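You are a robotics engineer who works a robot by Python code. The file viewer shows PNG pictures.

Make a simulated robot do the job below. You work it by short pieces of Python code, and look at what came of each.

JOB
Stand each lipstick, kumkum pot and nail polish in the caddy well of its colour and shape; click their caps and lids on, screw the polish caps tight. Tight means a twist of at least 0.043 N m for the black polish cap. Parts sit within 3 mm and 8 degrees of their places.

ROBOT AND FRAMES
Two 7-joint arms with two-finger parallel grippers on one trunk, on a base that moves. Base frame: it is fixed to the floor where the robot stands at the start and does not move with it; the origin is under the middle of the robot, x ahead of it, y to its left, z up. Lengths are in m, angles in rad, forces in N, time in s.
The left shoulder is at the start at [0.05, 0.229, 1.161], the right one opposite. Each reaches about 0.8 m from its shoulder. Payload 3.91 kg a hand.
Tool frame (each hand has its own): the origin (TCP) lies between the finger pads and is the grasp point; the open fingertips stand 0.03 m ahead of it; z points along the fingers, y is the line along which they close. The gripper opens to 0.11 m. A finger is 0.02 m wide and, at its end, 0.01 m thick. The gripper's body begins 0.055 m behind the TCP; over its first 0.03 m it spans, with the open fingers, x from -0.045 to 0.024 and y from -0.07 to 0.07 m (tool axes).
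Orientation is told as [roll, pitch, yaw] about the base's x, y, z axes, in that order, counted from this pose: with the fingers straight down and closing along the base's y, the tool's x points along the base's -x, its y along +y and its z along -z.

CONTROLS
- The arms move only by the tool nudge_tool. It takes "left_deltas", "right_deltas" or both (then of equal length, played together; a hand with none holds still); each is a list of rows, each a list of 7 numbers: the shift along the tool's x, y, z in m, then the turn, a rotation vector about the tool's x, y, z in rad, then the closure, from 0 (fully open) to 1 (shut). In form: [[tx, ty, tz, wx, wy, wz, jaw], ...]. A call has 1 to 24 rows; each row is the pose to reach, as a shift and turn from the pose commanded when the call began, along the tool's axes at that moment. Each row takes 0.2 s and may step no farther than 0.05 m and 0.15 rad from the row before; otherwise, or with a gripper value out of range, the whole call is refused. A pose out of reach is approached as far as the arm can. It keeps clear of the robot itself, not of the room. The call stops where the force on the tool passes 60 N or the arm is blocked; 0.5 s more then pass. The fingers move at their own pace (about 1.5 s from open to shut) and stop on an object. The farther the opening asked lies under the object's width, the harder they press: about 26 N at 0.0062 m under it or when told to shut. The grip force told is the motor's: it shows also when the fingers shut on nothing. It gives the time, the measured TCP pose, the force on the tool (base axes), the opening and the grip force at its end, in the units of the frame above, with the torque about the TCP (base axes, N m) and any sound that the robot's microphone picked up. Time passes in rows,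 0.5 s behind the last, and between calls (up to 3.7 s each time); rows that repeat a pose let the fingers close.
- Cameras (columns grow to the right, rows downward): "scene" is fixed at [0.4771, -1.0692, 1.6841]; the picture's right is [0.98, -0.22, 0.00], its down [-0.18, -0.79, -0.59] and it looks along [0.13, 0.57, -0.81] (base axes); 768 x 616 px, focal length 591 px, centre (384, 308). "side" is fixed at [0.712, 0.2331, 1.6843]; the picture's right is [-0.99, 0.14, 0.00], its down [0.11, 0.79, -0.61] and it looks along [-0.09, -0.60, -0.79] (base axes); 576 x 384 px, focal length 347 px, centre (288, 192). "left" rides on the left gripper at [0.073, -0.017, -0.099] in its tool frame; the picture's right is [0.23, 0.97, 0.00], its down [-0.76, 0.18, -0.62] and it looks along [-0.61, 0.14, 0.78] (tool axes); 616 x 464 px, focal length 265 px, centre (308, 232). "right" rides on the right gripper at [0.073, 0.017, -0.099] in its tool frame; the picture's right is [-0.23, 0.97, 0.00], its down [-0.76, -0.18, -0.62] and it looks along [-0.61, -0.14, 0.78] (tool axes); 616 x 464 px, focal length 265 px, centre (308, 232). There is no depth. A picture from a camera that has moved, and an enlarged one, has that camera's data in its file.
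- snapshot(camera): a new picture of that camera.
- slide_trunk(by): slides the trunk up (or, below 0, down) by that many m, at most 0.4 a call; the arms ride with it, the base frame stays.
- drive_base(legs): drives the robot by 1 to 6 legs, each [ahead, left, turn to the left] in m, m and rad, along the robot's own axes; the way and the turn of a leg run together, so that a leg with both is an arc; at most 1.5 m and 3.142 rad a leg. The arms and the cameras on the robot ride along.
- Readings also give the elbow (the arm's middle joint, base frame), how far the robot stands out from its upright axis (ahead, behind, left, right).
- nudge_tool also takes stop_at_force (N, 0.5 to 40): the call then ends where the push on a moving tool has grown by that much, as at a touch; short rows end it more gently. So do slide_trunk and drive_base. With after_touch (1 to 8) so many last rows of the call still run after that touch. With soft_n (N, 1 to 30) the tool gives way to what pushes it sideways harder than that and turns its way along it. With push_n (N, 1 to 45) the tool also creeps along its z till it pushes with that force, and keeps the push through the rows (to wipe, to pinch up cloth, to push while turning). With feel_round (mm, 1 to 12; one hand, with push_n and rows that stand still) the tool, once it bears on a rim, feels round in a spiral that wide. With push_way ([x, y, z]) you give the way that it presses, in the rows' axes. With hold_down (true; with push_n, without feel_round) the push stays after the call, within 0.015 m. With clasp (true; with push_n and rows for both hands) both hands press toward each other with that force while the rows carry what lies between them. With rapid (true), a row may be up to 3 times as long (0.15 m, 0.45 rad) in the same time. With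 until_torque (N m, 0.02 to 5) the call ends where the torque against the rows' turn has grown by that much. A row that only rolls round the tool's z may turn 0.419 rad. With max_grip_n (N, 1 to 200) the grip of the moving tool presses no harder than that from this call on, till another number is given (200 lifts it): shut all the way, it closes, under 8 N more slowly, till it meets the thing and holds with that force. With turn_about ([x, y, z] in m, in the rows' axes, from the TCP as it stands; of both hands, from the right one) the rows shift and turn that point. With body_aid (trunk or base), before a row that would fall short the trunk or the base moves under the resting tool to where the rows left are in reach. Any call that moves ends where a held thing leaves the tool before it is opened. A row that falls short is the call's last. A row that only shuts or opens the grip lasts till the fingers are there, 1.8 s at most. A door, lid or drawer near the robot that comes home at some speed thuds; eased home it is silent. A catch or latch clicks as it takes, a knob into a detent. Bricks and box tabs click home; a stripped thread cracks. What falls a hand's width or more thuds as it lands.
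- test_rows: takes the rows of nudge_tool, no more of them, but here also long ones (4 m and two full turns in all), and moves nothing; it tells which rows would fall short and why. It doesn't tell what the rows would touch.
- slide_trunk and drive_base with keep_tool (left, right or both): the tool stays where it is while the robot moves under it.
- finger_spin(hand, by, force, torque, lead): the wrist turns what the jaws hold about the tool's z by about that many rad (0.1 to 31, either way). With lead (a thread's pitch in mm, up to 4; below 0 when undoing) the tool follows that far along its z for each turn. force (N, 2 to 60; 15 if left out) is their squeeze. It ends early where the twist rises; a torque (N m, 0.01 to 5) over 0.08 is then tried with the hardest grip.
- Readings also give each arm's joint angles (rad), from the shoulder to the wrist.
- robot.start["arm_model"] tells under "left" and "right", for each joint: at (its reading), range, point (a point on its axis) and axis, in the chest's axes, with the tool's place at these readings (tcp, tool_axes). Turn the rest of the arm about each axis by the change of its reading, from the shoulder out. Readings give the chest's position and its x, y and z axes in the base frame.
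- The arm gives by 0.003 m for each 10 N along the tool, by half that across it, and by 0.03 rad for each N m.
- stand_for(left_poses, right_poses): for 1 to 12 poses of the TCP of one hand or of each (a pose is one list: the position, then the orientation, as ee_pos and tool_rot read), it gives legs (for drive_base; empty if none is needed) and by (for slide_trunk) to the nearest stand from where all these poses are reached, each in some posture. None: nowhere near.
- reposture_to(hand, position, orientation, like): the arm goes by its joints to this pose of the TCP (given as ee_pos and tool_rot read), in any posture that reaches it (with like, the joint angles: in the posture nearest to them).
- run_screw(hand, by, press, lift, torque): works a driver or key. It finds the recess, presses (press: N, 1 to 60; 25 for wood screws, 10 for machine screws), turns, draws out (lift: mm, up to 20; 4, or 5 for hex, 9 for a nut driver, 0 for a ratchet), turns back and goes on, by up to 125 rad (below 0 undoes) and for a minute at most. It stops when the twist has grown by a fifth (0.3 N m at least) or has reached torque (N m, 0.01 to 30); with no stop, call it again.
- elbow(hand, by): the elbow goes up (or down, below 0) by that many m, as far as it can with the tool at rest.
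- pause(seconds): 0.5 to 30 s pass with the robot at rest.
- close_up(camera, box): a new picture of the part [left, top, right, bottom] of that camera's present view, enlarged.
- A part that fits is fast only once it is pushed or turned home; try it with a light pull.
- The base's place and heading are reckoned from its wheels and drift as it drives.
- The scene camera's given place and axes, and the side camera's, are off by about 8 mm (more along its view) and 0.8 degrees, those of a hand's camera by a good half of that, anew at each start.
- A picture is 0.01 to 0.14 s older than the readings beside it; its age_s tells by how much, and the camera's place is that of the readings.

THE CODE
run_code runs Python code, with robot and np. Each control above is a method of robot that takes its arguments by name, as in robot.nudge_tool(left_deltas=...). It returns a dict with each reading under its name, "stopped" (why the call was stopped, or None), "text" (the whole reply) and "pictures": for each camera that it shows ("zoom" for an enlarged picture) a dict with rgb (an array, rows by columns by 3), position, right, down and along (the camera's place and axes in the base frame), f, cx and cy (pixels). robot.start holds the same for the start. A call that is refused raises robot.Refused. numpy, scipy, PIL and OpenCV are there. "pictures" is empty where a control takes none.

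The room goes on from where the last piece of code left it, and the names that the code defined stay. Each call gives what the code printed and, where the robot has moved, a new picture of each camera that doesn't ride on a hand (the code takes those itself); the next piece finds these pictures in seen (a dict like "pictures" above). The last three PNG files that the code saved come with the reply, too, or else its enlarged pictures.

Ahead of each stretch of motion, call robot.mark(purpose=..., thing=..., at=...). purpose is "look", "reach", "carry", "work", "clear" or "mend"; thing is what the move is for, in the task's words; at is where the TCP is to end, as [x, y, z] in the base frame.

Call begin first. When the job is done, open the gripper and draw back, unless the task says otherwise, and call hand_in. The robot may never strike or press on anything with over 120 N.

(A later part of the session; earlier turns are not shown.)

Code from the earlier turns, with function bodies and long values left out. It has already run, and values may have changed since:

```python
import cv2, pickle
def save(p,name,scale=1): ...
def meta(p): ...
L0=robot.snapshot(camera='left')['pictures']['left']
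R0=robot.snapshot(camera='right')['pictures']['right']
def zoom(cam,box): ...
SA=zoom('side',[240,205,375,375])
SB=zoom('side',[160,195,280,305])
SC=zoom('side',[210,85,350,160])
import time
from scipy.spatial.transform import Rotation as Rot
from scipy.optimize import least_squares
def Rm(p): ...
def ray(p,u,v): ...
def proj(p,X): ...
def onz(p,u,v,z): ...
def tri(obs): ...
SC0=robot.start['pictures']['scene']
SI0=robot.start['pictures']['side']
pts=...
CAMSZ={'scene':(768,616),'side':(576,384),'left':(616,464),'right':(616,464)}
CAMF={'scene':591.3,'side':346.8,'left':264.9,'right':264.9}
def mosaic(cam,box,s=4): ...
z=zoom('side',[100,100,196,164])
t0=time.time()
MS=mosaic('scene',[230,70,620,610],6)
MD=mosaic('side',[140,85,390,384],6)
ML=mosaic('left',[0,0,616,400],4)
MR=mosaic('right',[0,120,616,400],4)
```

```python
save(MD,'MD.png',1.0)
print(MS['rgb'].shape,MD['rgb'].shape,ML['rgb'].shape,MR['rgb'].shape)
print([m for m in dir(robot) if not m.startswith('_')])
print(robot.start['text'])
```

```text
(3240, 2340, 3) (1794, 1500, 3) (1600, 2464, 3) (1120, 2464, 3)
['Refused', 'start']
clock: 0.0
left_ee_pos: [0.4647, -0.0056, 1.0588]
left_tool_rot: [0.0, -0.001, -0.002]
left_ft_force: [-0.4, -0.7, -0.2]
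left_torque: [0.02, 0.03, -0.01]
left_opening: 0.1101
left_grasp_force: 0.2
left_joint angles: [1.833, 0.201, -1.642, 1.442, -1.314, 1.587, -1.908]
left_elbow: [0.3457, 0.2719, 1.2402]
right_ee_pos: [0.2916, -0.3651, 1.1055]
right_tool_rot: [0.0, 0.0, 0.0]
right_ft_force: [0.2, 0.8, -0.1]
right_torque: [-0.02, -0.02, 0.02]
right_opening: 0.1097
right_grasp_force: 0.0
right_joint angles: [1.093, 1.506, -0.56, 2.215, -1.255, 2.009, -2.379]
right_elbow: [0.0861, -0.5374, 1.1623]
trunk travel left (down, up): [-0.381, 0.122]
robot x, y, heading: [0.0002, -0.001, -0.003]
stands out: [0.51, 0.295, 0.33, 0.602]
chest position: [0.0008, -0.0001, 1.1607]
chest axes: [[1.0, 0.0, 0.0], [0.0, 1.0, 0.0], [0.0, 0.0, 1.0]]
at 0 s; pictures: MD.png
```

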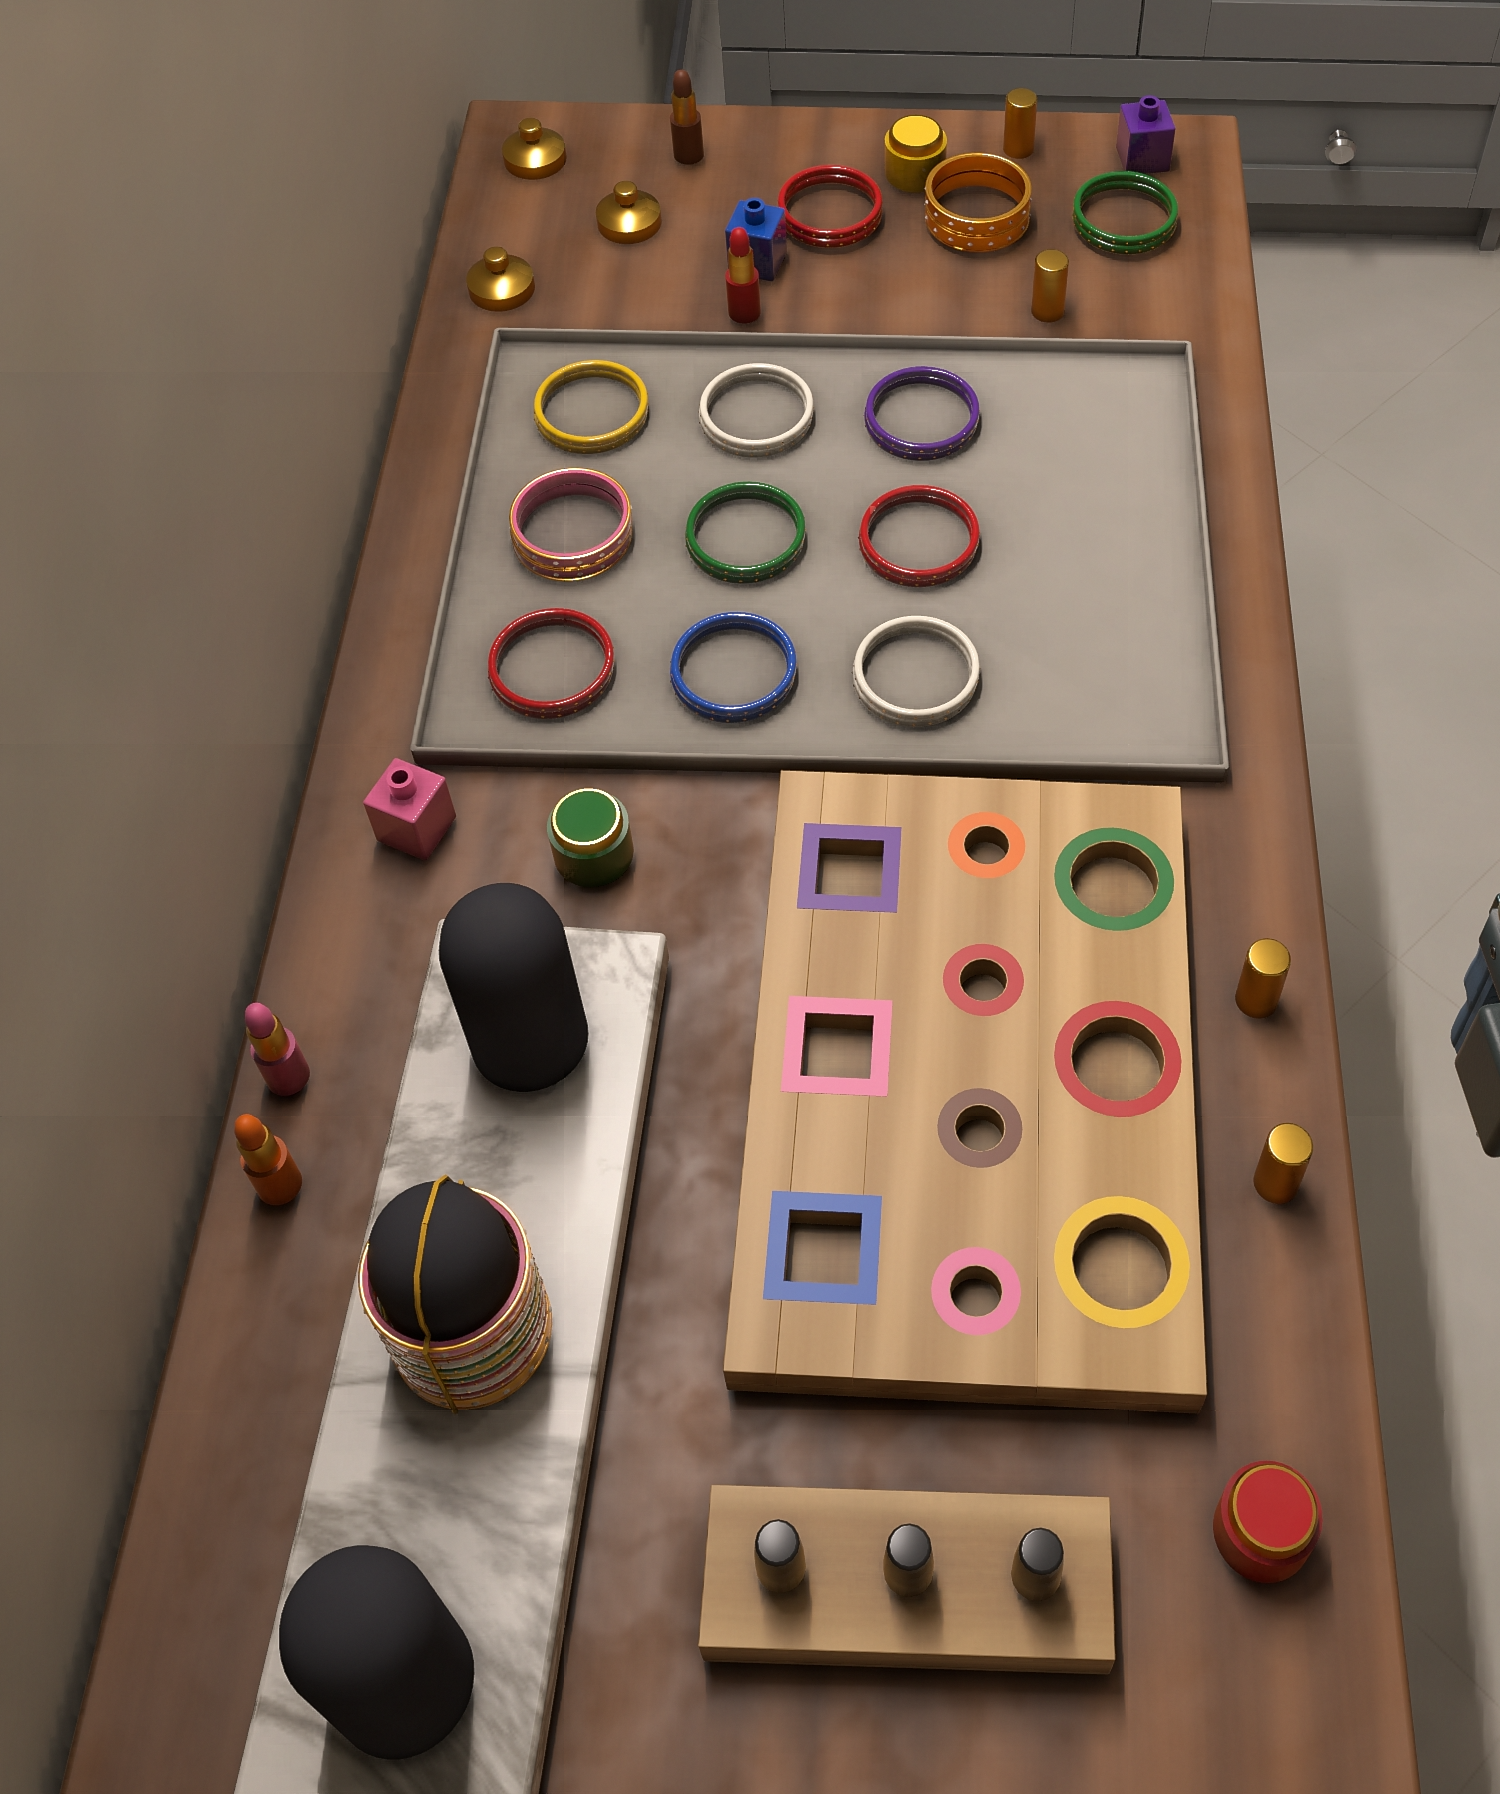

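```python
PICS={'S':MS,'D':MD,'L':ML,'R':MR}; DS={'S':2.0,'D':1.0,'L':1/0.7,'R':1/0.7}
F={
'cFR':dict(S=(215,613),D=(1180,787),L=(16,126),R=(991,239)),
'cFL':dict(S=(234,305),D=(1207,1395),L=(766,438),R=(1487,220)),
'cBL':dict(S=(501,298),D=(724,1371),L=(661,713)),
'cBR':dict(S=(524,603),D=(781,771),L=(104,545),R=(979,453)),
'pFR':dict(S=(426.5,570),D=(901,827),L=(156,469),R=(1026,397)),
'pFL':dict(S=(425,517),D=(897,912),L=(266,505),R=(1091,394)),
'pBL':dict(S=(496,515),D=(797,908),L=(269,576),R=(1083,439)),
'pBR':dict(S=(499.5,567.5),D=(804,823),L=(166,545),R=(1021,441)),
'bFR':dict(S=(420.5,372),D=(882,1196),L=(549,599)),
'bFL':dict(S=(419,327),D=(877,1305),L=(634,627)),
'bBL':dict(S=(484,325.5),D=(763,1299),L=(616,683)),
'bBR':dict(S=(487,370),D=(772,1191),L=(536,658)),
'tFR':dict(S=(150,1100),D=(1190,341),R=(469,224)),
'tFL':dict(S=(173,654),D=(1228,768),R=(961,193)),
'tBL':dict(S=(820,624),D=(412,750)),
'tBR':dict(S=(918,1056),D=(495,328)),
'TFR':dict(S=(32,1580),D=(1238,116),R=(84,170)),
'TBR':dict(S=(1123,1516),D=(470,100)),
'_purp':dict(S=(161,1434),D=(1150,102),R=(170,294)),
'_blue':dict(S=(662.5,1184),D=(754,204)),
'_pink':dict(S=(805.5,544),D=(400,777)),
'_rpot':dict(S=(204.5,257),D=(1274,1508),L=(871,438),R=(1597,187)),
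'_capA':dict(S=(167,484),D=(1269,957),L=(290,158)),
'_capB':dict(S=(170,389),D=(1289,1143),L=(546,263)),
'_capC':dict(S=(303,1135),D=(1052,261)),
'_capD':dict(S=(339,1443),D=(1021,98),R=(238,384)),
'_k1':dict(S=(325,202),D=(1040,1551),L=(845,635),R=(1589,337)),
'_k2':dict(S=(391.5,199.5),D=(909,1547),L=(811,700)),
'_k3':dict(S=(457,197),D=(778,1543),L=(781,756)),
'_gpot':dict(S=(660,548),D=(587,816)),
'_ypot':dict(S=(481,1381),D=(916,131)),
'_lid1':dict(S=(953,1128),D=(496,255)),
'_lid2':dict(S=(836,1255),D=(625,188)),
'_lid3':dict(S=(999,1370),D=(530,125)),
}
def corr(p,c):
    q=dict(p); R=Rot.from_rotvec(c[3:]).as_matrix()@Rm(p)
    q['position']=np.array(p['position'])+Rm(p).T@np.array(c[:3]); q['right'],q['down'],q['along']=R
    return q
names=list(F); cams='SDLR'
X0=np.array([tri([(PICS[c],uv[0]*DS[c],uv[1]*DS[c]) for c,uv in F[n].items()])[0] for n in names])
SIG={'S':[.005,.005,.008,.008,.008,.008],'D':[.005,.005,.008,.008,.008,.008],'L':[.003,.003,.005,.005,.005,.005],'R':[.003,.003,.005,.005,.005,.005]}
def res(x,split=False):
    C={c:corr(PICS[c],x[6*i:6*i+6]) for i,c in enumerate(cams)}
    X=x[24:].reshape(-1,3); r=[]
    for n,P in zip(names,X):
        for c,uv in F[n].items():
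            e=proj(C[c],P)-np.array(uv)*DS[c]
            r+=list(e/(1.0 if n[0] in 'cpb' else 2.5))
            if split: print(n,c,e.round(1),end='; ')
        if split: print(P)
    for g in ('c','pb','t','T'):
        zz=np.array([P[2] for n,P in zip(names,X) if n[0] in g]); r+=list((zz-zz.mean())/0.0003)
    for i,c in enumerate(cams): r+=list(x[6*i:6*i+6]/SIG[c])
    return np.array(r)
s=least_squares(res,np.r_[np.zeros(24),X0.ravel()],x_scale=0.001)
print(s.cost); print(s.x[:24].reshape(4,6)); res(s.x,True)
CC={c:s.x[6*i:6*i+6].copy() for i,c in enumerate(cams)}; PT=dict(zip(names,s.x[24:].reshape(-1,3)))
```

```text
37.777639378197705
[[ 0.0005  0.0028 -0.0089 -0.0128 -0.0007 -0.0016]
 [ 0.0015 -0.0032  0.0104 -0.0032 -0.0015  0.0031]
 [ 0.0011  0.0002 -0.0012 -0.0011 -0.0101  0.002 ]
 [ 0.0024  0.0003  0.0023 -0.0043  0.0032 -0.0053]]
cFR S [0.1 1.1]; cFR D [-0.8 -0.6]; cFR L [-0.5 -0.6]; cFR R [3.1 0.9]; [ 0.4831 -0.325   0.8135]
cFL S [ 0.2 -0.5]; cFL D [-0.5 -0.1]; cFL L [-0.6  0.1]; cFL R [ 0.3 -1.1]; [ 0.5389 -0.0306  0.8136]
cBL S [-0.5 -0.2]; cBL D [-0.4  1. ]; cBL L [-1.3 -0.2]; [ 0.7342 -0.0672  0.8137]
cBR S [-0.9  1.2]; cBR D [-0.2  0. ]; cBR L [0.6 0.5]; cBR R [0.2 0.9]; [ 0.6787 -0.3611  0.8138]
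pFR S [ 0.8 -0.5]; pFR D [0.4 0.3]; pFR L [ 0.2 -0.6]; pFR R [-0.9 -0.3]; [ 0.6238 -0.3194  0.8145]
pFL S [ 0.5 -1. ]; pFL D [-0.1  0.5]; pFL L [-0.7 -0.9]; pFL R [-0.   0.3]; [ 0.6327 -0.2724  0.8142]
pBL S [-0.  -0.8]; pBL D [0.2 0. ]; pBL L [-0.1  0.6]; pBL R [-1.2 -0.7]; [ 0.6794 -0.2814  0.8143]
pBR S [-0.2  0.5]; pBR D [ 0.6 -0.2]; pBR L [1.3 0.7]; pBR R [-1.6 -0.1]; [ 0.6704 -0.3284  0.8147]
bFR S [ 0.5 -0.4]; bFR D [-0.1 -0.4]; bFR L [ 0.3 -0.8]; [ 0.6591 -0.1334  0.8144]
bFL S [ 0.2 -0.1]; bFL D [-0.5 -0.6]; bFL L [ 0.7 -0.8]; [ 0.6679 -0.0862  0.8145]
bBL S [-0.1  0.1]; bBL D [0.4 0.1]; bBL L [-0.2  0.6]; [ 0.7148 -0.0951  0.8144]
bBR S [-0.2  0.1]; bBR D [0.6 0.1]; bBR L [-0.3  1.1]; [ 0.706  -0.1421  0.8143]
tFR S [ 1.4 -0.6]; tFR D [0.3 0.7]; tFR R [-1.6 -1.7]; [ 0.4017 -0.6448  0.8005]
tFL S [ 0.9 -2.6]; tFL D [0.2 0.7]; tFL R [-3.3 -1.3]; [ 0.4526 -0.3404  0.8005]
tBL S [-1.7  0. ]; tBL D [-2.6 -1. ]; [ 0.8649 -0.4096  0.8005]
tBR S [0.1 0.3]; tBR D [0.2 1. ]; [ 0.8139 -0.7122  0.8005]
TFR S [-0.7 -0. ]; TFR D [-2.6  0.1]; TFR R [ 0.1 -0.6]; [ 0.3179 -0.8655  0.7864]
TBR S [ 0.6 -0.3]; TBR D [ 1.6 -0.2]; [ 0.8259 -0.9522  0.7864]
_purp S [-0.   0.1]; _purp D [0.5 0.2]; _purp R [0.2 0.4]; [ 0.3895 -0.8278  0.8344]
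_blue S [ 0.5 -0.1]; _blue D [1.3 0.2]; [ 0.6499 -0.7637  0.8347]
_pink S [-0.7  0.2]; _pink D [-1.1 -0.2]; [ 0.864  -0.3693  0.8343]
_rpot S [-1.1  0.5]; _rpot D [ 0.8 -0.1]; _rpot L [1.1 0.9]; _rpot R [-1.1  1.1]; [0.524  0.0184 0.8218]
_capA S [-1.8  0.7]; _capA D [-0.  -1.4]; _capA L [0.5 1.2]; [ 0.4668 -0.2182  0.8283]
_capB S [-0.2  0.5]; _capB D [ 0.9 -0.1]; _capB L [0.  0.7]; [ 0.4808 -0.127   0.8285]
_capC S [0.1 0. ]; _capC D [ 0.2 -0. ]; [ 0.4782 -0.6954  0.8288]
_capD S [-0.9  0.9]; _capD D [ 1.5 -0.8]; _capD R [2.5 2.1]; [ 0.4687 -0.849   0.8303]
_k1 S [1.3 1.8]; _k1 D [1.6 0.1]; _k1 L [ 0.3 -0.5]; _k1 R [1. 2.]; [0.6207 0.0278 0.8481]
_k2 S [0.3 0.5]; _k2 D [ 0.4 -0.4]; _k2 L [0.7 0.5]; [0.6698 0.0195 0.8489]
_k3 S [0.2 0.8]; _k3 D [ 0.3 -0.8]; _k3 L [1.4 0.9]; [0.7186 0.0112 0.849 ]
_gpot S [-0.  0.]; _gpot D [-0.1 -0. ]; [ 0.7754 -0.3418  0.8226]
_ypot S [ 0.1 -0. ]; _ypot D [0.4 0. ]; [ 0.5399 -0.834   0.8227]
_lid1 S [-0.4  0.1]; _lid1 D [-1.  -0.2]; [ 0.8106 -0.7611  0.8157]
_lid2 S [ 0.3 -0.1]; _lid2 D [0.8 0.1]; [ 0.7277 -0.8117  0.8161]
_lid3 S [ 0.1 -0. ]; _lid3 D [0.3 0.1]; [ 0.7849 -0.8823  0.8157]
at 0 s; pictures: none, as the robot has not moved
```

```python
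CP={c:corr(PICS[c],CC[c]) for c in cams}
def crop(p,X,half=0.04,size=400,draw=None):
    uv=proj(p,X); d=np.linalg.norm(np.array(X)-p['position']); cz=(np.array(X)-p['position'])@p['along']
    h=half*p['f']/cz; k=size/(2*h)
    A=np.array([[k,0,-k*(uv[0]-0.5)+size/2-0.5],[0,k,-k*(uv[1]-0.5)+size/2-0.5]])
    im=cv2.warpAffine(p['rgb'],A,(size,size),flags=cv2.INTER_CUBIC).copy()
    if draw is not None:
        for D in (draw if isinstance(draw,list) else [draw]):
            col=(0,255,255)
            if isinstance(D,tuple): D,col=D
            D=np.asarray(D)
            if len(D)==0: continue
            q=(( proj(p,D) if D.shape[-1]==3 else D)-uv)*k+size/2-0.5
            for a in q.reshape(-1,2): 
                if np.all(np.abs(a)<1e4): cv2.circle(im,(int(round(a[0]*16)),int(round(a[1]*16))),14,col,-1,cv2.LINE_AA,4)
    return im
def grid(ims,n):
    ims=list(ims)
    while len(ims)%n: ims.append(np.zeros_like(ims[0]))
    return np.vstack([np.hstack(ims[i:i+n]) for i in range(0,len(ims),n)])
for n,(a,b) in {'_lo':((804,326),(246,1127)),'_lp':((827.5,377),(257,1014)),'_lr':((664,1085),(738.5,236)),'_lb':((806,1372),(682,79))}.items():
    PT[n],e=tri([(CP['S'],a[0]*2,a[1]*2),(CP['D'],*b)]); print(n,PT[n],e)
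ims=[]
for c in 'SD':
    for n in ['_lp','_lb','_capC','_gpot']: ims.append(crop(CP[c],[*PT[n][:2],0.815],0.04,450))
save(grid(ims,4),'a.png')
ims=[]
for c in 'SD':
    for n in ['_ypot','_lid3','_pink','_k2']: ims.append(crop(CP[c],[*PT[n][:2],0.81 if n!='_k2' else 0.825],0.04,450))
save(grid(ims,4),'b.png')
```

```text
_lo [ 0.9249 -0.186   0.8504] [0.0001, 0.0001]
_lp [ 0.9229 -0.2395  0.8506] [0.0003, 0.0003]
_lr [ 0.6631 -0.7189  0.8499] [0.0006, 0.0006]
_lb [ 0.6852 -0.871   0.8502] [0.0001, 0.0001]
at 0 s; pictures: a.png, b.png
```

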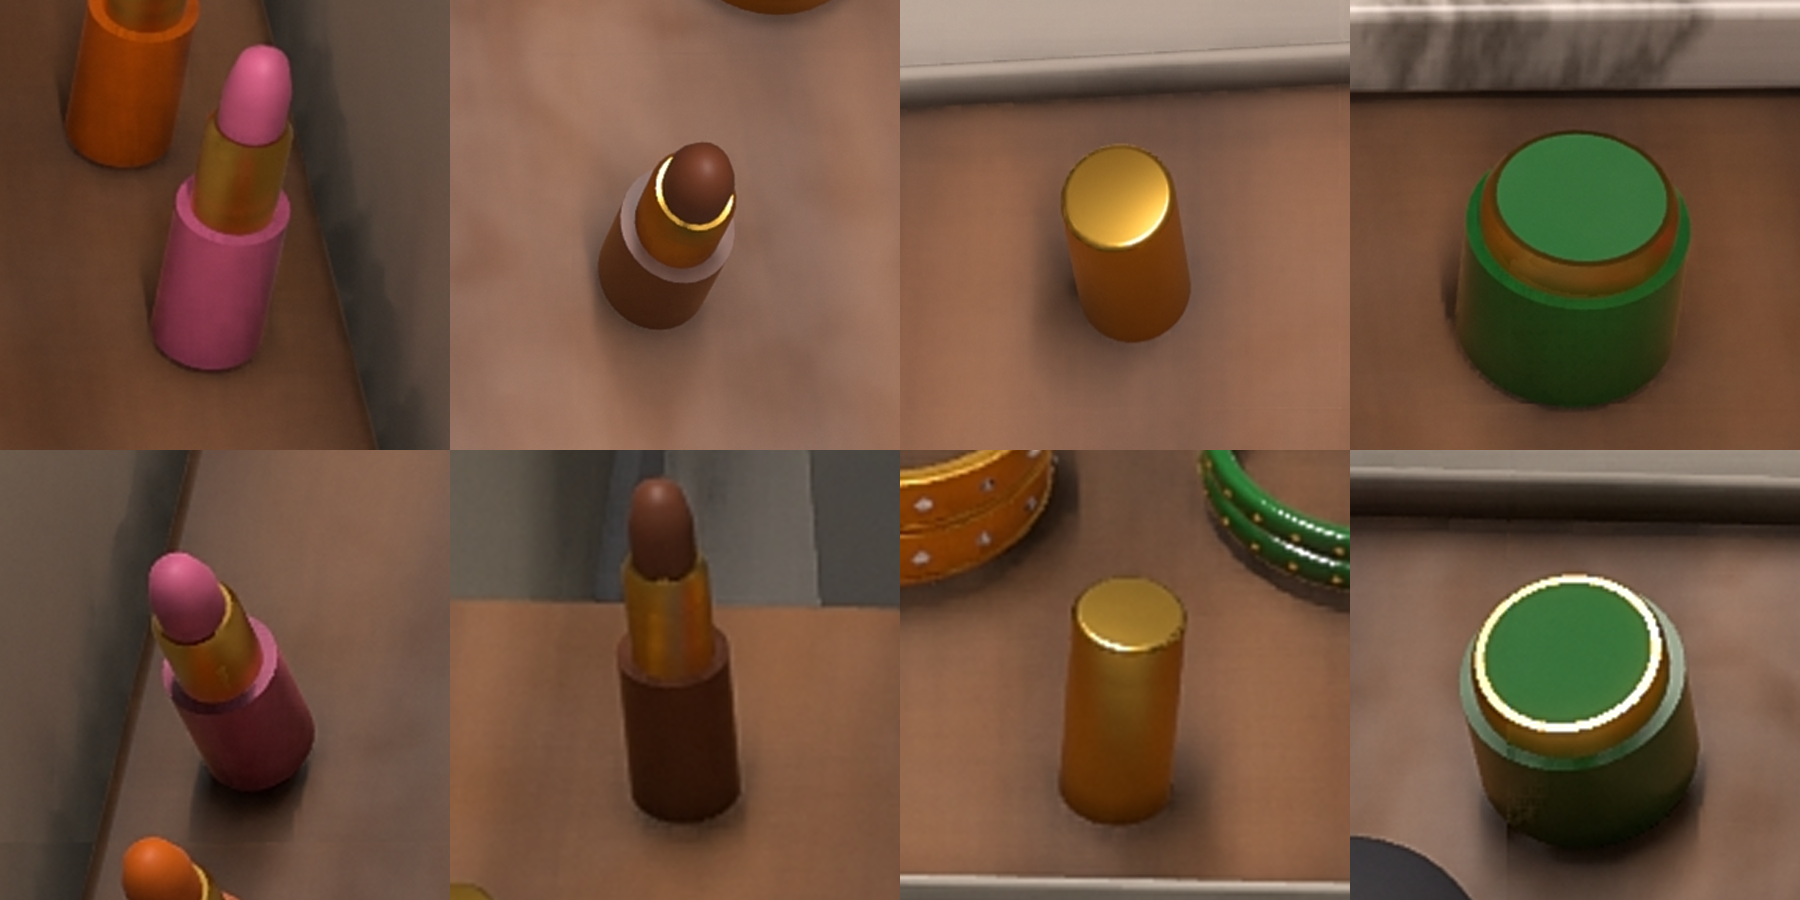

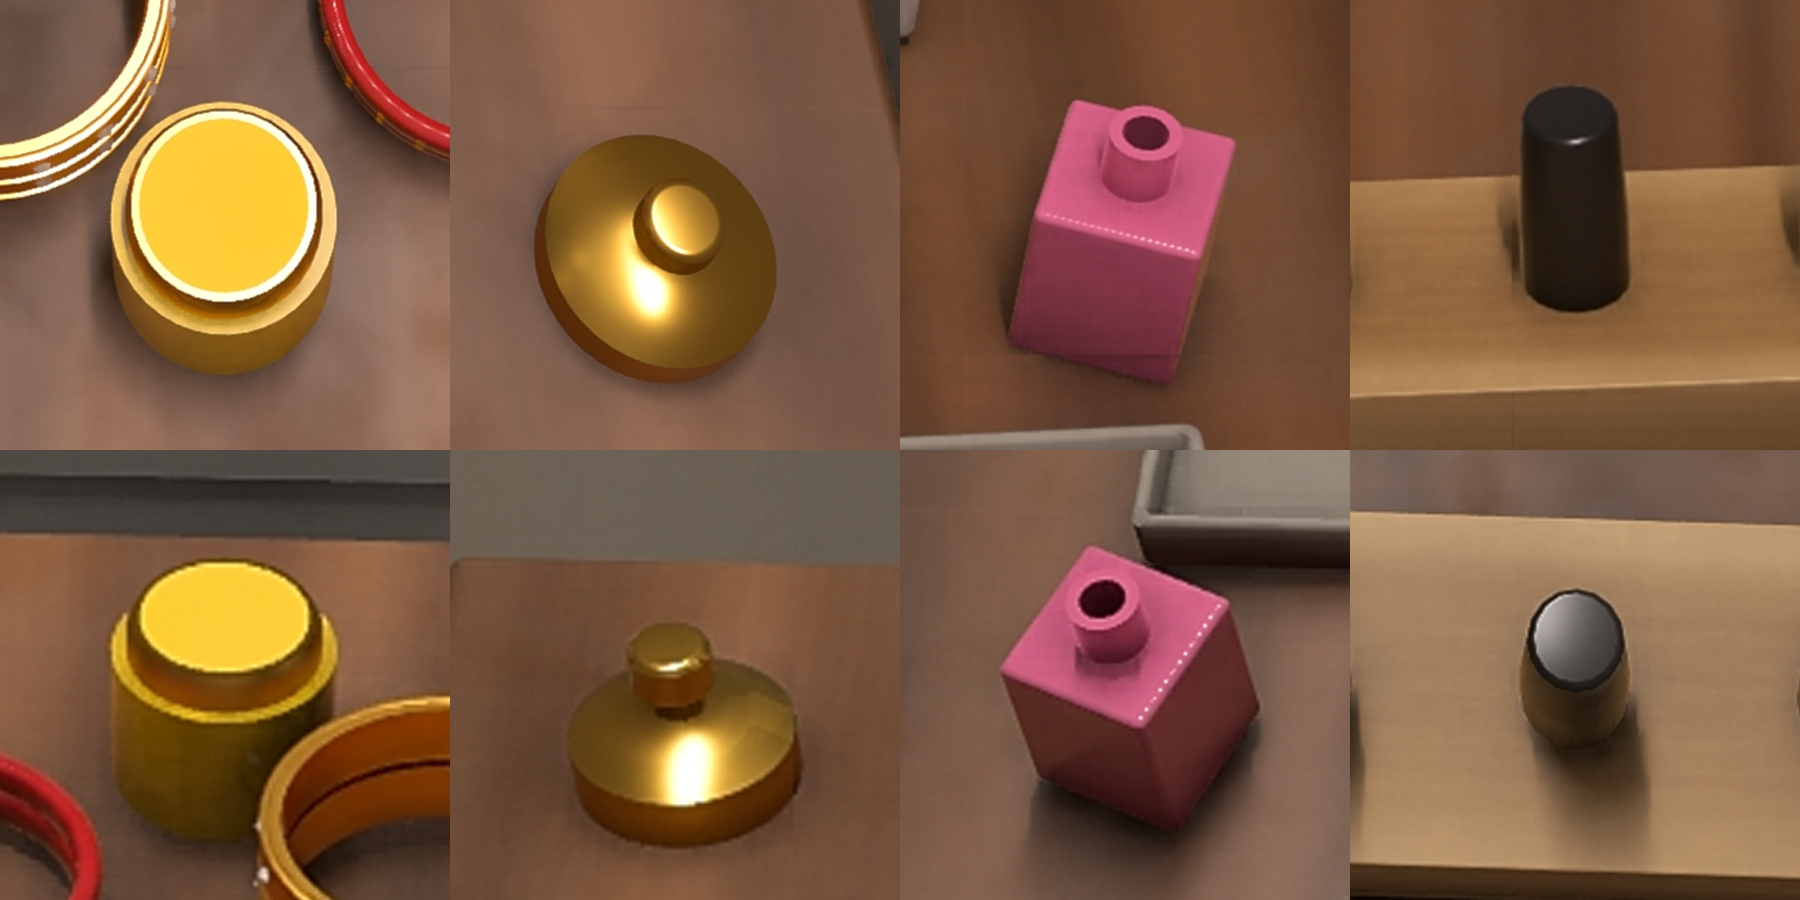

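```python
from scipy.ndimage import map_coordinates, gaussian_filter1d
def circ(r,z,n=48,c=(0,0)):
    a=np.arange(n)*2*np.pi/n+0.03
    return np.c_[c[0]+r*np.cos(a),c[1]+r*np.sin(a),np.full(n,z)],np.c_[-np.sin(a),np.cos(a),np.zeros(n)]
def seg(a,b,n=10,m=0.12):
    a=np.array(a,float);b=np.array(b,float);t=np.linspace(m,1-m,n)[:,None]
    return a+(b-a)*t,np.tile((b-a)/np.linalg.norm(b-a),(n,1))
def rect(hx,hy,z,n=10,c=(0,0),m=0.12):
    C=[(c[0]+hx*a,c[1]+hy*b,z) for a,b in((1,1),(-1,1),(-1,-1),(1,-1))]
    return cat([seg(C[i],C[(i+1)%4],n,m) for i in range(4)])
def cat(l): return np.vstack([a for a,b in l]),np.vstack([b for a,b in l])
def sil(r0,z0,r1,z1,cl,n=10):
    a0=np.arctan2(cl[1],cl[0]);d=max(np.hypot(cl[0],cl[1]),1e-6); k=(r1-r0)/(z1-z0)
    da=np.arccos(np.clip((r0+k*(cl[2]-z0))/d,-1,1))
    return cat([seg((r0*np.cos(a),r0*np.sin(a),z0),(r1*np.cos(a),r1*np.sin(a),z1),n) for a in(a0+da,a0-da)])
def in_rev(prof):
    pr=np.array(prof,float); zz=pr[:,1]+np.arange(len(pr))*1e-9
    def f(X,e=0.00015):
        return (X[...,2]>zz[0]+e)&(X[...,2]<zz[-1]-e)&(np.hypot(X[...,0],X[...,1])<np.minimum(np.interp(X[...,2]+e,zz,pr[:,0]),np.interp(X[...,2]-e,zz,pr[:,0]))-e)
    return f
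def shape(kind,q,cl):
    if kind=='lip':
        r,h,r2,h2,r3=q['lipS']
        E=cat([circ(r,0,32),circ(r,h,32),circ(r2,h,24),circ(r2,h2,24),circ(r3,h2,16),sil(r,0,r,h,cl,12),sil(r2,h,r2,h2,cl,8)])
        return E,in_rev([(r,0),(r,h),(r2,h),(r2,h2),(r3,h2),(r3,h2+.01),(r3*.7,h2+.016),(0,h2+.019)])
    if kind=='cap':
        r,h,r1=q['capS']
        return cat([circ(r,0,32),circ(r1,h,32),sil(r,0,r,h-.001,cl,14)]),in_rev([(r,0),(r,h-.001),(r1,h)])
    if kind=='pot':
        r,h,r2,h2,r3=q['potS']
        return cat([circ(r,0),circ(r,h),circ(r2,h),circ(r3,h2),sil(r,0,r,h,cl,8)]),in_rev([(r,0),(r,h),(r2,h),(r2,h2-.002),(r3+.001,h2)])
    if kind=='lid':
        r,h,rk,h1,h2=q['lidS']
        return cat([circ(r,0),circ(r,h),sil(r,0,r,h,cl,3),circ(rk,h1,20),circ(rk,h2,20),sil(rk,h1,rk,h2,cl,3)]),in_rev([(r,0),(r,h),(.004,h+.007),(.004,h1-.001),(rk,h1),(rk,h2),(rk-.002,h2+.001)])
    if kind=='kcap':
        r0,r1,h=q['kS']
        return cat([circ(r0,0,32),circ(r1,h,32),sil(r0,0,r1,h,cl,14)]),in_rev([(r0,0),(r1,h)])
    if kind=='bot':
        a,h,r,h2,ri=q['botS']
        E=cat([rect(a,a,0),rect(a,a,h)]+[seg((a*i,a*j,0),(a*i,a*j,h)) for i in(1,-1) for j in (1,-1)]+[circ(r,h2,24),circ(ri,h2,24),circ(r,h,16)])
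        f=in_rev([(r,h-.001),(r,h2)])
        return E,lambda X,e=0.00015:f(X,e)|((np.abs(X[...,0])<a-e)&(np.abs(X[...,1])<a-e)&(X[...,2]>e)&(X[...,2]<h-e))
def selfvis(P,cl,ins):
    d=cl-P;d/=np.linalg.norm(d,axis=1)[:,None]
    t=np.r_[np.arange(0.0005,0.01,0.0005),np.arange(0.01,0.08,0.0015)]
    return ~ins(P[:,None]+d[:,None]*t[None,:,None]).any(1)
def objedges(kind,q,pos,R,p,vis):
    cl=R.T@(p['position']-pos); (P,T),ins=shape(kind,q,cl)
    return P@R.T+pos,T@R.T,(selfvis(P,cl,ins) if vis else None)
def Rz(a): return Rot.from_rotvec([0,0,a]).as_matrix()
def measure(p,P,T,rng,thr=3.0):
    uv=proj(p,P); t=proj(p,P+T*1e-4)-uv; t/=np.linalg.norm(t,axis=1)[:,None]+1e-12; n=np.c_[-t[:,1],t[:,0]]
    dep=(P-p['position'])@p['along']; sc=p['f']/np.maximum(dep,0.02)
    rp=np.maximum(rng*sc,1.5); M=int(min(np.ceil(np.median(rp)*2+4),120)); s=np.arange(-M,M+.01,0.5)
    G=0
    for o in(-1.5,0,1.5):
        Q=(uv[:,None]+n[:,None]*s[None,:,None]+o*t[:,None]-0.5).astype(np.float32)
        G=G+cv2.remap(p['rgb'],Q[...,0],Q[...,1],cv2.INTER_LINEAR,borderMode=cv2.BORDER_REPLICATE).astype(float)/3
    g=np.linalg.norm(gaussian_filter1d(G,2.0,axis=1,order=1),axis=2)*2
    pk=np.zeros_like(g,bool); pk[:,1:-1]=(g[:,1:-1]>=g[:,:-2])&(g[:,1:-1]>g[:,2:])
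    w=np.sqrt(g)*np.exp(-0.5*(s[None]/rp[:,None])**2)*pk*(g>thr); i=np.clip(w.argmax(1),1,len(s)-2); k=np.arange(len(P))
    a,b,c=g[k,i-1],g[k,i],g[k,i+1]; off=s[i]+0.5*np.clip(0.5*(a-c)/(a-2*b+c-1e-9),-1,1)
    H,W=p['rgb'].shape[:2]
    ok=(w[k,i]>0)&(np.abs(off)<2*rp)&(uv[:,0]>3)&(uv[:,1]>3)&(uv[:,0]<W-3)&(uv[:,1]<H-3)&(dep>0.02)
    if 'mask' in p and p['mask'] is not None:
        ok&=p['mask'][np.clip(uv[:,1].astype(int),0,H-1),np.clip(uv[:,0].astype(int),0,W-1)]==0
    return uv+n*off[:,None],n,ok,sc
def efit(q,free,model,rngs=(0.002,0.001,0.0006,0.0004),prior=None,thr=3.0,sig=0.7,verbose=True):
    q={k:np.array(v,float) for k,v in q.items()}
    idx=np.cumsum([0]+[q[k].size for k in free])
    def put(x):
        qq=dict(q)
        for k,a,b in zip(free,idx[:-1],idx[1:]): qq[k]=x[a:b].reshape(q[k].shape)
        return qq
    x=np.concatenate([q[k].ravel() for k in free])
    for rg in rngs:
        ms=[]
        for p,P,T,v in model(put(x),True):
            e,n,ok,sc=measure(p,P,T,rg,thr); ok&=v; ms.append((e[ok],n[ok],ok,sc[ok],int(v.sum())))
        def r0(x):
            qq=put(x)
            return np.concatenate([((proj(p,P[m[2]])-m[0])*m[1]).sum(1) for (p,P,T,v),m in zip(model(qq,False),ms)])
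        scs=np.concatenate([m[3] for m in ms]); cs=np.maximum(rg*scs*0.5,sig)
        pr=(lambda x:np.asarray(prior(put(x)),float)) if prior else (lambda x:np.zeros(0))
        r=r0(x); rp=pr(x); h=1e-6
        J=np.array([(r0(x+h*e)-r)/h for e in np.eye(len(x))]).T; Jp=np.array([(pr(x+h*e)-rp)/h for e in np.eye(len(x))]).T.reshape(-1,len(x))
        dx=np.zeros(len(x))
        for it in range(12):
            w=1/(1+((r+J@dx)/cs)**2)/np.maximum(sig,scs*0.00012)**2/9
            Hs=J.T@(J*w[:,None])+Jp.T@Jp+np.eye(len(x))*10
            dx=-np.linalg.solve(Hs,J.T@(w*r)+Jp.T@rp)
        x=x+dx
    r=r0(x); sd=np.sqrt(np.diag(np.linalg.inv(Hs)))
    info=dict(n=len(r),nvis=sum(m[4] for m in ms),med_px=float(np.median(np.abs(r))),med_mm=float(np.median(np.abs(r/scs))*1000),sd={k:sd[a:b] for k,a,b in zip(free,idx[:-1],idx[1:])},H=Hs)
    if verbose: print('n %d/%d med %.2f px %.3f mm'%(info['n'],info['nvis'],info['med_px'],info['med_mm']))
    return put(x),info
def polymask(p,polys,k):
    m=np.zeros(p['rgb'].shape[:2],np.uint8)
    for pl in polys: cv2.fillPoly(m,[(np.array(pl)*k).astype(np.int32)],1)
    return cv2.dilate(m,np.ones((15,15),np.uint8))
ML['mask']=polymask(ML,[[(0,730),(100,715),(335,510),(400,505),(465,435),(525,440),(530,545),(420,700),(380,815),(1185,920),(1080,650),(1125,570),(1165,575),(1260,685),(1540,1120),(0,1120)]],1/0.7)
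MR['mask']=polymask(MR,[[(50,784),(190,585),(245,570),(410,345),(500,245),(550,232),(598,315),(482,580),(1310,452),(1150,200),(1150,98),(1215,88),(1280,160),(1335,165),(1570,375),(1724,470),(1724,784)]],1/0.7)
# caddy frame
cc=np.mean([PT[k] for k in('cFR','cFL','cBL','cBR')],0); yaw=np.arctan2(*(PT['cFL']-PT['cFR'])[1::-1])-np.pi/2
q={'cad':[cc[0],cc[1],0.8144,yaw]}
WP={'g':(1114.5,878),'r':(1118,1058),'y':(1122,1261),'lo':(987,845),'lr':(983.5,979.5),'lb':(980,1128),'lp':(976,1291),'pur':(850,867),'pink':(836,1046),'blue':(823,1247)}
WN=list(WP); q['w']=np.array([(Rz(yaw).T@(onz(CP['D'],*WP[k],0.8144)-cc))[:2] for k in WN]); print(yaw,q['w'])
print([np.linalg.norm(onz(CP['D'],a,c,.8144)-onz(CP['D'],b,c,.8144))/2 for a,b,c in((1055,1181,1058),(1072,1164,1058),(943,1024,979),(960,1007,979),(785,889,1046),(802,872,1046))])
```

```text
-0.18731660590809773 [[-0.0661 -0.0949]
 [-0.066   0.0001]
 [-0.0659  0.0949]
 [-0.0044 -0.1105]
 [-0.0042 -0.0369]
 [-0.0041  0.0372]
 [-0.004   0.111 ]
 [ 0.0616 -0.0947]
 [ 0.0623  0.0005]
 [ 0.0619  0.095 ]]
[np.float64(0.02862235634349255), np.float64(0.020898863263239746), np.float64(0.018870677895503667), np.float64(0.010949652574091301), np.float64(0.023694842428712136), np.float64(0.01594845157419567)]
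at 0 s; pictures: none, as the robot has not moved
```

```python
q['ro']=[0.0287,0.0189,0.0239]; q['ri']=[0.021,0.011,0.016]
def cadedges(q,inner=False,outer=True):
    E=[]
    for i,k in enumerate(WN):
        j=0 if i<3 else (1 if i<7 else 2)
        for r in ([q['ro'][j]] if outer else [])+([q['ri'][j]] if inner else []):
            E.append(circ(r,0,40,q['w'][i]) if j<2 else rect(r,r,0,10,q['w'][i]))
    P,T=cat(E); R=Rz(q['cad'][3]); return P@R.T+q['cad'][:3],T@R.T
for c in cams: q['c'+c]=CC[c]
def m_cad(q,vis):
    P,T=cadedges(q); return [(corr(PICS[c],q['c'+c]),P,T,np.ones(len(P),bool)) for c in cams]
q,_=efit(q,['cad','w','ro'],m_cad); print(q['cad'],q['w'],q['ro'])
OB={'lo':'lip','lp':'lip','lr':'lip','lb':'lip','capA':'cap','capB':'cap','capC':'cap','capD':'cap','rpot':'pot','gpot':'pot','ypot':'pot','lid1':'lid','lid2':'lid','lid3':'lid','purp':'bot','blue':'bot','pink':'bot','k1':'kcap','k2':'kcap','k3':'kcap'}
q.update(lipS=[.01,.03,.008,.05,.0063],capS=[.01,.042,.0095],potS=[.02,.028,.0175,.036,.0153],lidS=[.0205,.011,.0075,.022,.028],botS=[.015,.038,.0066,.048,.004],kS=[.0095,.0083,.032],zt=0.7866,zk=0.8166)
for k in OB: q[k]=PT['_'+k][:2].copy()
def ang(p,a,b,z): 
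    d=onz(p,*b,z)-onz(p,*a,z); return np.arctan2(d[1],d[0])
q['purp']=np.r_[q['purp'],ang(CP['S'],(135*2,1478*2),(201*2,1464*2),.824)]
q['blue']=np.r_[q['blue'],ang(CP['S'],(631*2,1214*2),(688*2,1221*2),.824)]
q['pink']=np.r_[q['pink'],ang(CP['S'],(776*2,568*2),(819*2,578*2),.824)]
def opose(q,k):
    return np.r_[q[k][:2],q['zk'] if OB[k]=='kcap' else q['zt']],(Rz(q[k][2]) if OB[k]=='bot' else np.eye(3))
SEE={'S':list(OB),'D':list(OB),'L':['capA','capB','rpot','k1','k2','k3'],'R':['purp','capD','rpot','k1','lr']}
def m_obj(keys):
    def m(q,vis):
        out=[]
        for c in cams:
            p=corr(PICS[c],q['c'+c])
            for k in SEE[c]:
                if k in keys: out.append((p,*objedges(OB[k],q,*opose(q,k),p,vis)))
        return out
    return m
for kind,S in(('lip','lipS'),('cap','capS'),('pot','potS'),('lid','lidS'),('bot','botS'),('kcap','kS')):
    ks=[k for k in OB if OB[k]==kind]; zz='zk' if kind=='kcap' else 'zt'
    q,_=efit(q,ks+[S,zz],m_obj(ks),rngs=(0.001,0.0008,0.0005,0.0004)); print(kind,q[S],q[zz],[q[k] for k in ks])
def showobj(q,keys,cs,name,half=0.04,size=450):
    ims=[]
    for c in cs:
        p=corr(PICS[c],q['c'+c])
        for k in keys:
            pos,R=opose(q,k);P,T,v=objedges(OB[k],q,pos,R,p,True); ims.append(crop(p,pos+[0,0,0.025],half,size,P[v]))
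    save(grid(ims,len(keys)),name)
showobj(q,['lp','lb','capC','gpot'],'SD','a.png');showobj(q,['ypot','lid3','pink','k2'],'SD','b.png')
```

```text
n 1329/1600 med 0.28 px 0.110 mm
[ 0.6084 -0.1962  0.8145 -0.1879] [[-0.0657 -0.0947]
 [-0.0656  0.0002]
 [-0.0656  0.0952]
 [-0.0039 -0.1104]
 [-0.0039 -0.0365]
 [-0.004   0.0373]
 [-0.0038  0.1112]
 [ 0.0618 -0.0941]
 [ 0.0619  0.0006]
 [ 0.0619  0.0953]] [0.0288 0.0189 0.024 ]
n 982/1092 med 0.44 px 0.172 mm
lip [0.0099 0.0298 0.0075 0.0484 0.0054] 0.7883658641101564 [array([ 0.925 , -0.1871]), array([ 0.9232, -0.2404]), array([ 0.663 , -0.7186]), array([ 0.6849, -0.8718])]
n 838/851 med 0.45 px 0.157 mm
cap [0.0101 0.0419 0.0091] 0.7871024042547478 [array([ 0.4668, -0.2175]), array([ 0.4807, -0.1266]), array([ 0.4779, -0.6961]), array([ 0.4685, -0.85  ])]
n 1222/1235 med 0.43 px 0.160 mm
pot [0.0199 0.0266 0.0173 0.0339 0.0149] 0.7886124513336829 [array([0.5242, 0.0188]), array([ 0.7758, -0.342 ]), array([ 0.5397, -0.8341])]
n 676/687 med 0.16 px 0.058 mm
lid [0.0204 0.0098 0.0059 0.0164 0.0279] 0.7873211601802612 [array([ 0.8105, -0.7619]), array([ 0.7279, -0.8124]), array([ 0.7852, -0.883 ])]
n 976/1012 med 0.44 px 0.178 mm
bot [0.0148 0.0343 0.0064 0.0459 0.004 ] 0.7884316337400806 [array([ 0.3897, -0.8276,  0.0252]), array([ 0.6502, -0.7637, -0.4179]), array([ 0.8639, -0.3693, -0.552 ])]
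n 765/783 med 0.45 px 0.176 mm
kcap [0.0097 0.0084 0.0349] 0.8135508229672885 [array([0.6207, 0.0279]), array([0.6699, 0.0196]), array([0.719 , 0.0112])]
at 0 s; pictures: a.png, b.png
```

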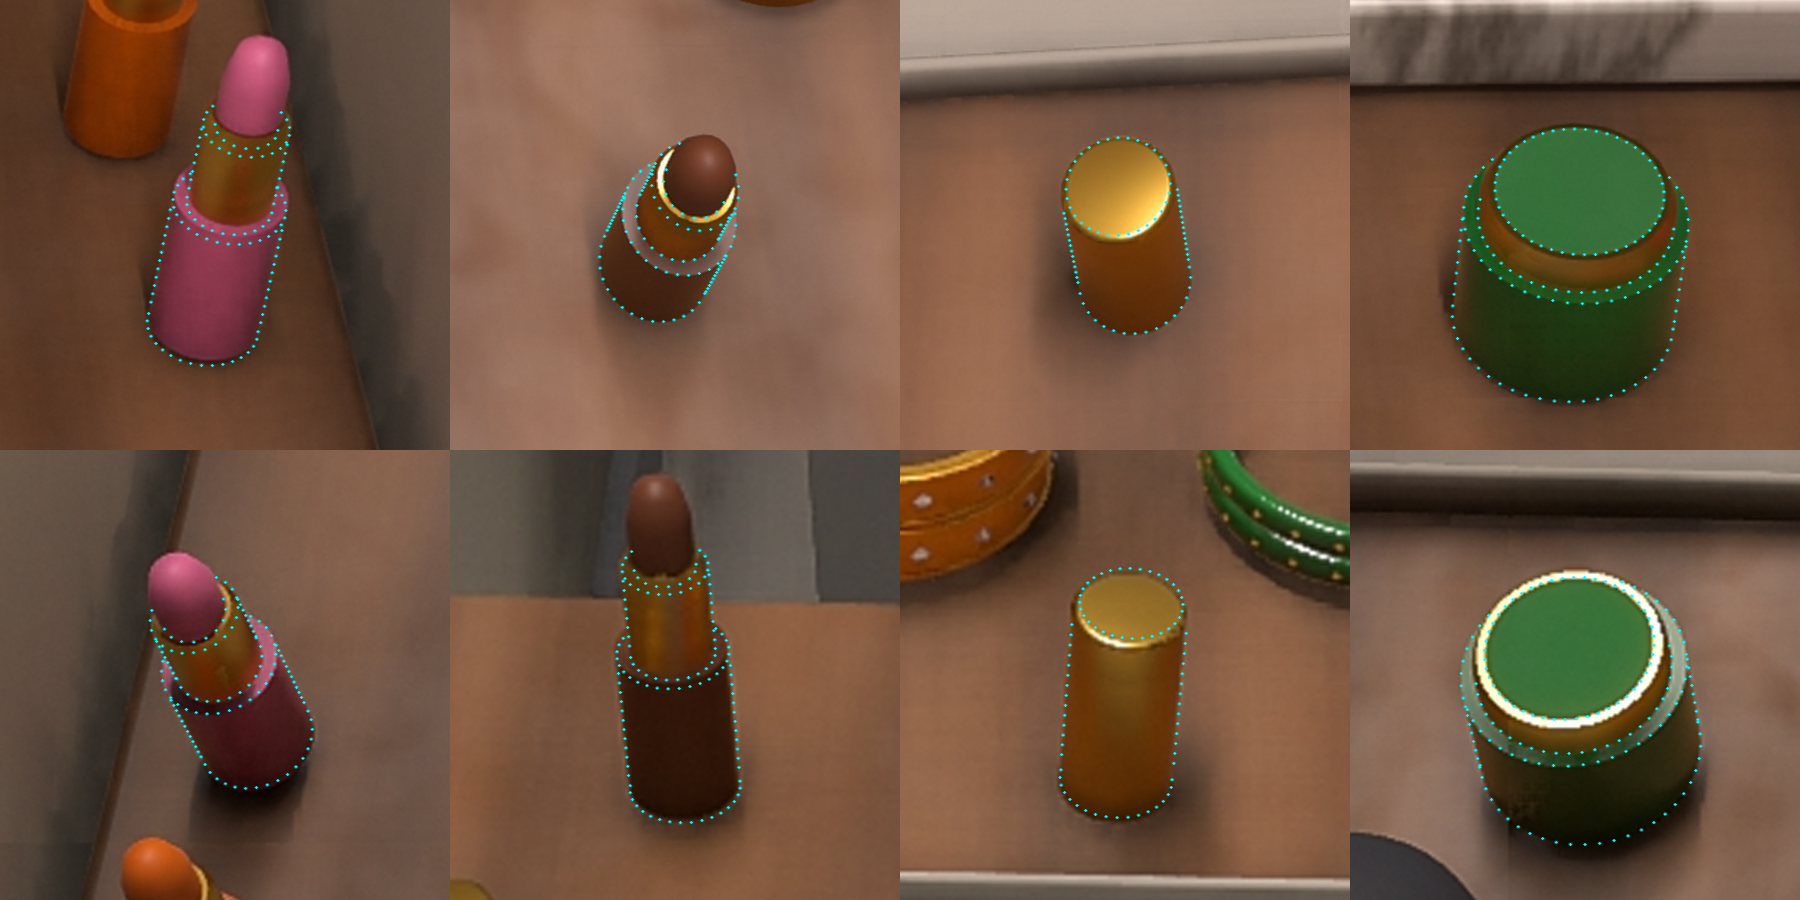

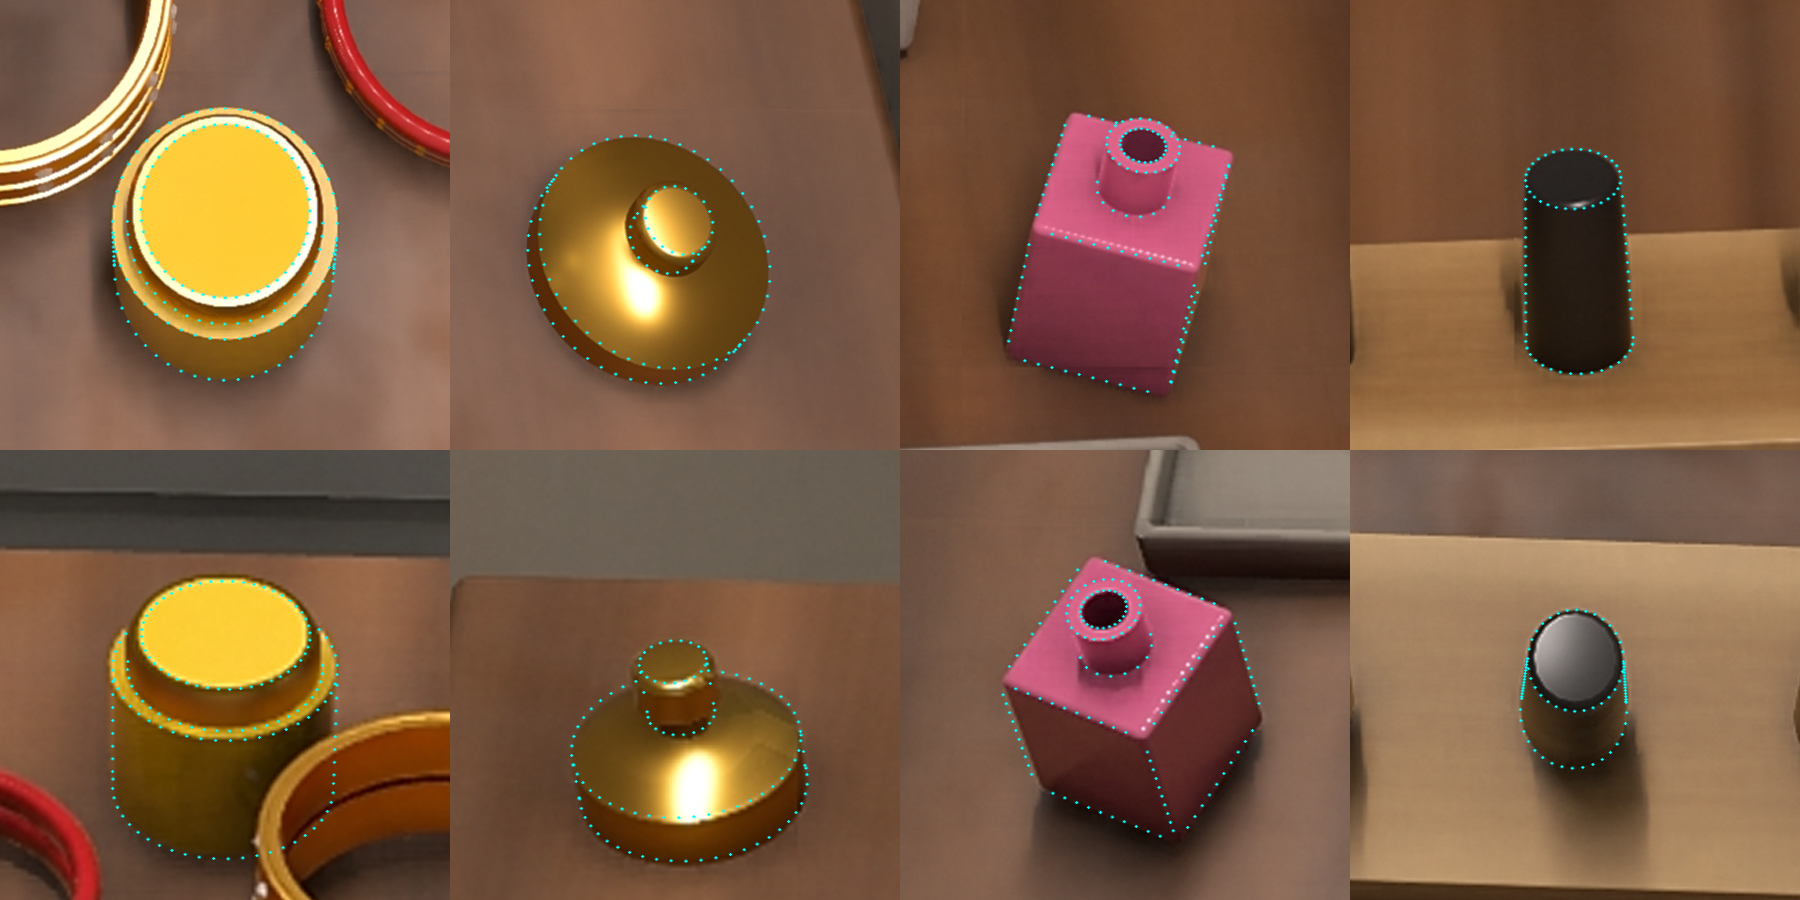

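```python
q.update(lipS=[.0099,.031,.0078,.0525,.006],capS=[.0101,.0412,.0096],potS=[.0199,.028,.0173,.0353,.0149],lidS=[.0204,.0098,.0073,.020,.0268],botS=[.0149,.036,.0064,.047,.004],zt=0.7872)
def m_all(q,vis): return m_cad(q,vis)+m_obj(list(OB))(q,vis)
def pr_all(q): return np.concatenate([q['c'+c]/SIG[c] for c in cams])
t0=time.time()
q,inf=efit(q,['cad','w','ro']+['c'+c for c in cams]+list(OB)+['lipS','capS','potS','lidS','botS','kS','zt','zk'],m_all,rngs=(0.0007,0.0005,0.0004),prior=pr_all)
print(time.time()-t0)
for k,v in q.items(): print(k,v)
CP={c:corr(PICS[c],q['c'+c]) for c in cams}
def wellpos(k,q_=None):
    q_=q_ or q; return Rz(q_['cad'][3])@np.r_[q_['w'][WN.index(k)],0]+q_['cad'][:3]
ims=[]
for c in 'SDL':
    for k in('g','lr','pur'):
        j={'g':0,'lr':1,'pur':2}[k]; r=q['ri'][j]
        D=[((circ(r,z,40) if j<2 else rect(r,r,z,10))[0]@Rz(q['cad'][3]).T+wellpos(k),col) for z,col in((0,(0,255,255)),(-0.018,(255,0,255)))]
        ims.append(crop(CP[c],wellpos(k),0.03,500,D))
save(grid(ims,3),'c.png')
showobj(q,['lp','lb','capC','lid2'],'SD','a.png')
```

```text
n 6881/7249 med 0.21 px 0.082 mm
4.008258581161499
cad [ 0.6092 -0.1957  0.8162 -0.1911]
w [[-0.0655 -0.0941]
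 [-0.0655  0.0005]
 [-0.0656  0.095 ]
 [-0.0037 -0.11  ]
 [-0.0038 -0.0364]
 [-0.0038  0.0373]
 [-0.0039  0.111 ]
 [ 0.0619 -0.0941]
 [ 0.0619  0.0006]
 [ 0.0618  0.0951]]
ro [0.0287 0.0188 0.024 ]
ri [0.021 0.011 0.016]
cS [ 0.0027 -0.0009 -0.007  -0.0114  0.0011 -0.0052]
cD [ 0.0019 -0.0061  0.0098 -0.0007 -0.001  -0.    ]
cL [ 0.0028 -0.0007  0.0002  0.0043 -0.0045  0.003 ]
cR [ 0.0006  0.0004  0.0037 -0.0029 -0.0013 -0.008 ]
lipS [0.0099 0.0315 0.0074 0.0523 0.0059]
capS [0.0101 0.0413 0.009 ]
potS [0.0199 0.0275 0.0173 0.0347 0.0149]
lidS [0.0204 0.0097 0.0074 0.0206 0.0277]
botS [0.0147 0.035  0.0064 0.0466 0.004 ]
kS [0.0098 0.0084 0.0346]
zt 0.7892592518567584
zk 0.8152002004068404
lo [ 0.9254 -0.1872]
lp [ 0.9234 -0.2403]
lr [ 0.6629 -0.717 ]
lb [ 0.6843 -0.8699]
capA [ 0.4679 -0.2161]
capB [ 0.4819 -0.1256]
capC [ 0.4783 -0.6936]
capD [ 0.4687 -0.8472]
rpot [0.5254 0.0189]
gpot [ 0.7761 -0.3416]
ypot [ 0.5397 -0.8315]
lid1 [ 0.8098 -0.7605]
lid2 [ 0.7274 -0.8105]
lid3 [ 0.7844 -0.8811]
purp [ 0.39   -0.8246  0.0227]
blue [ 0.6502 -0.7617 -0.4149]
pink [ 0.8638 -0.3694 -0.5629]
k1 [0.622  0.0279]
k2 [0.671  0.0194]
k3 [0.7201 0.0109]
at 0 s; pictures: c.png, a.png
```

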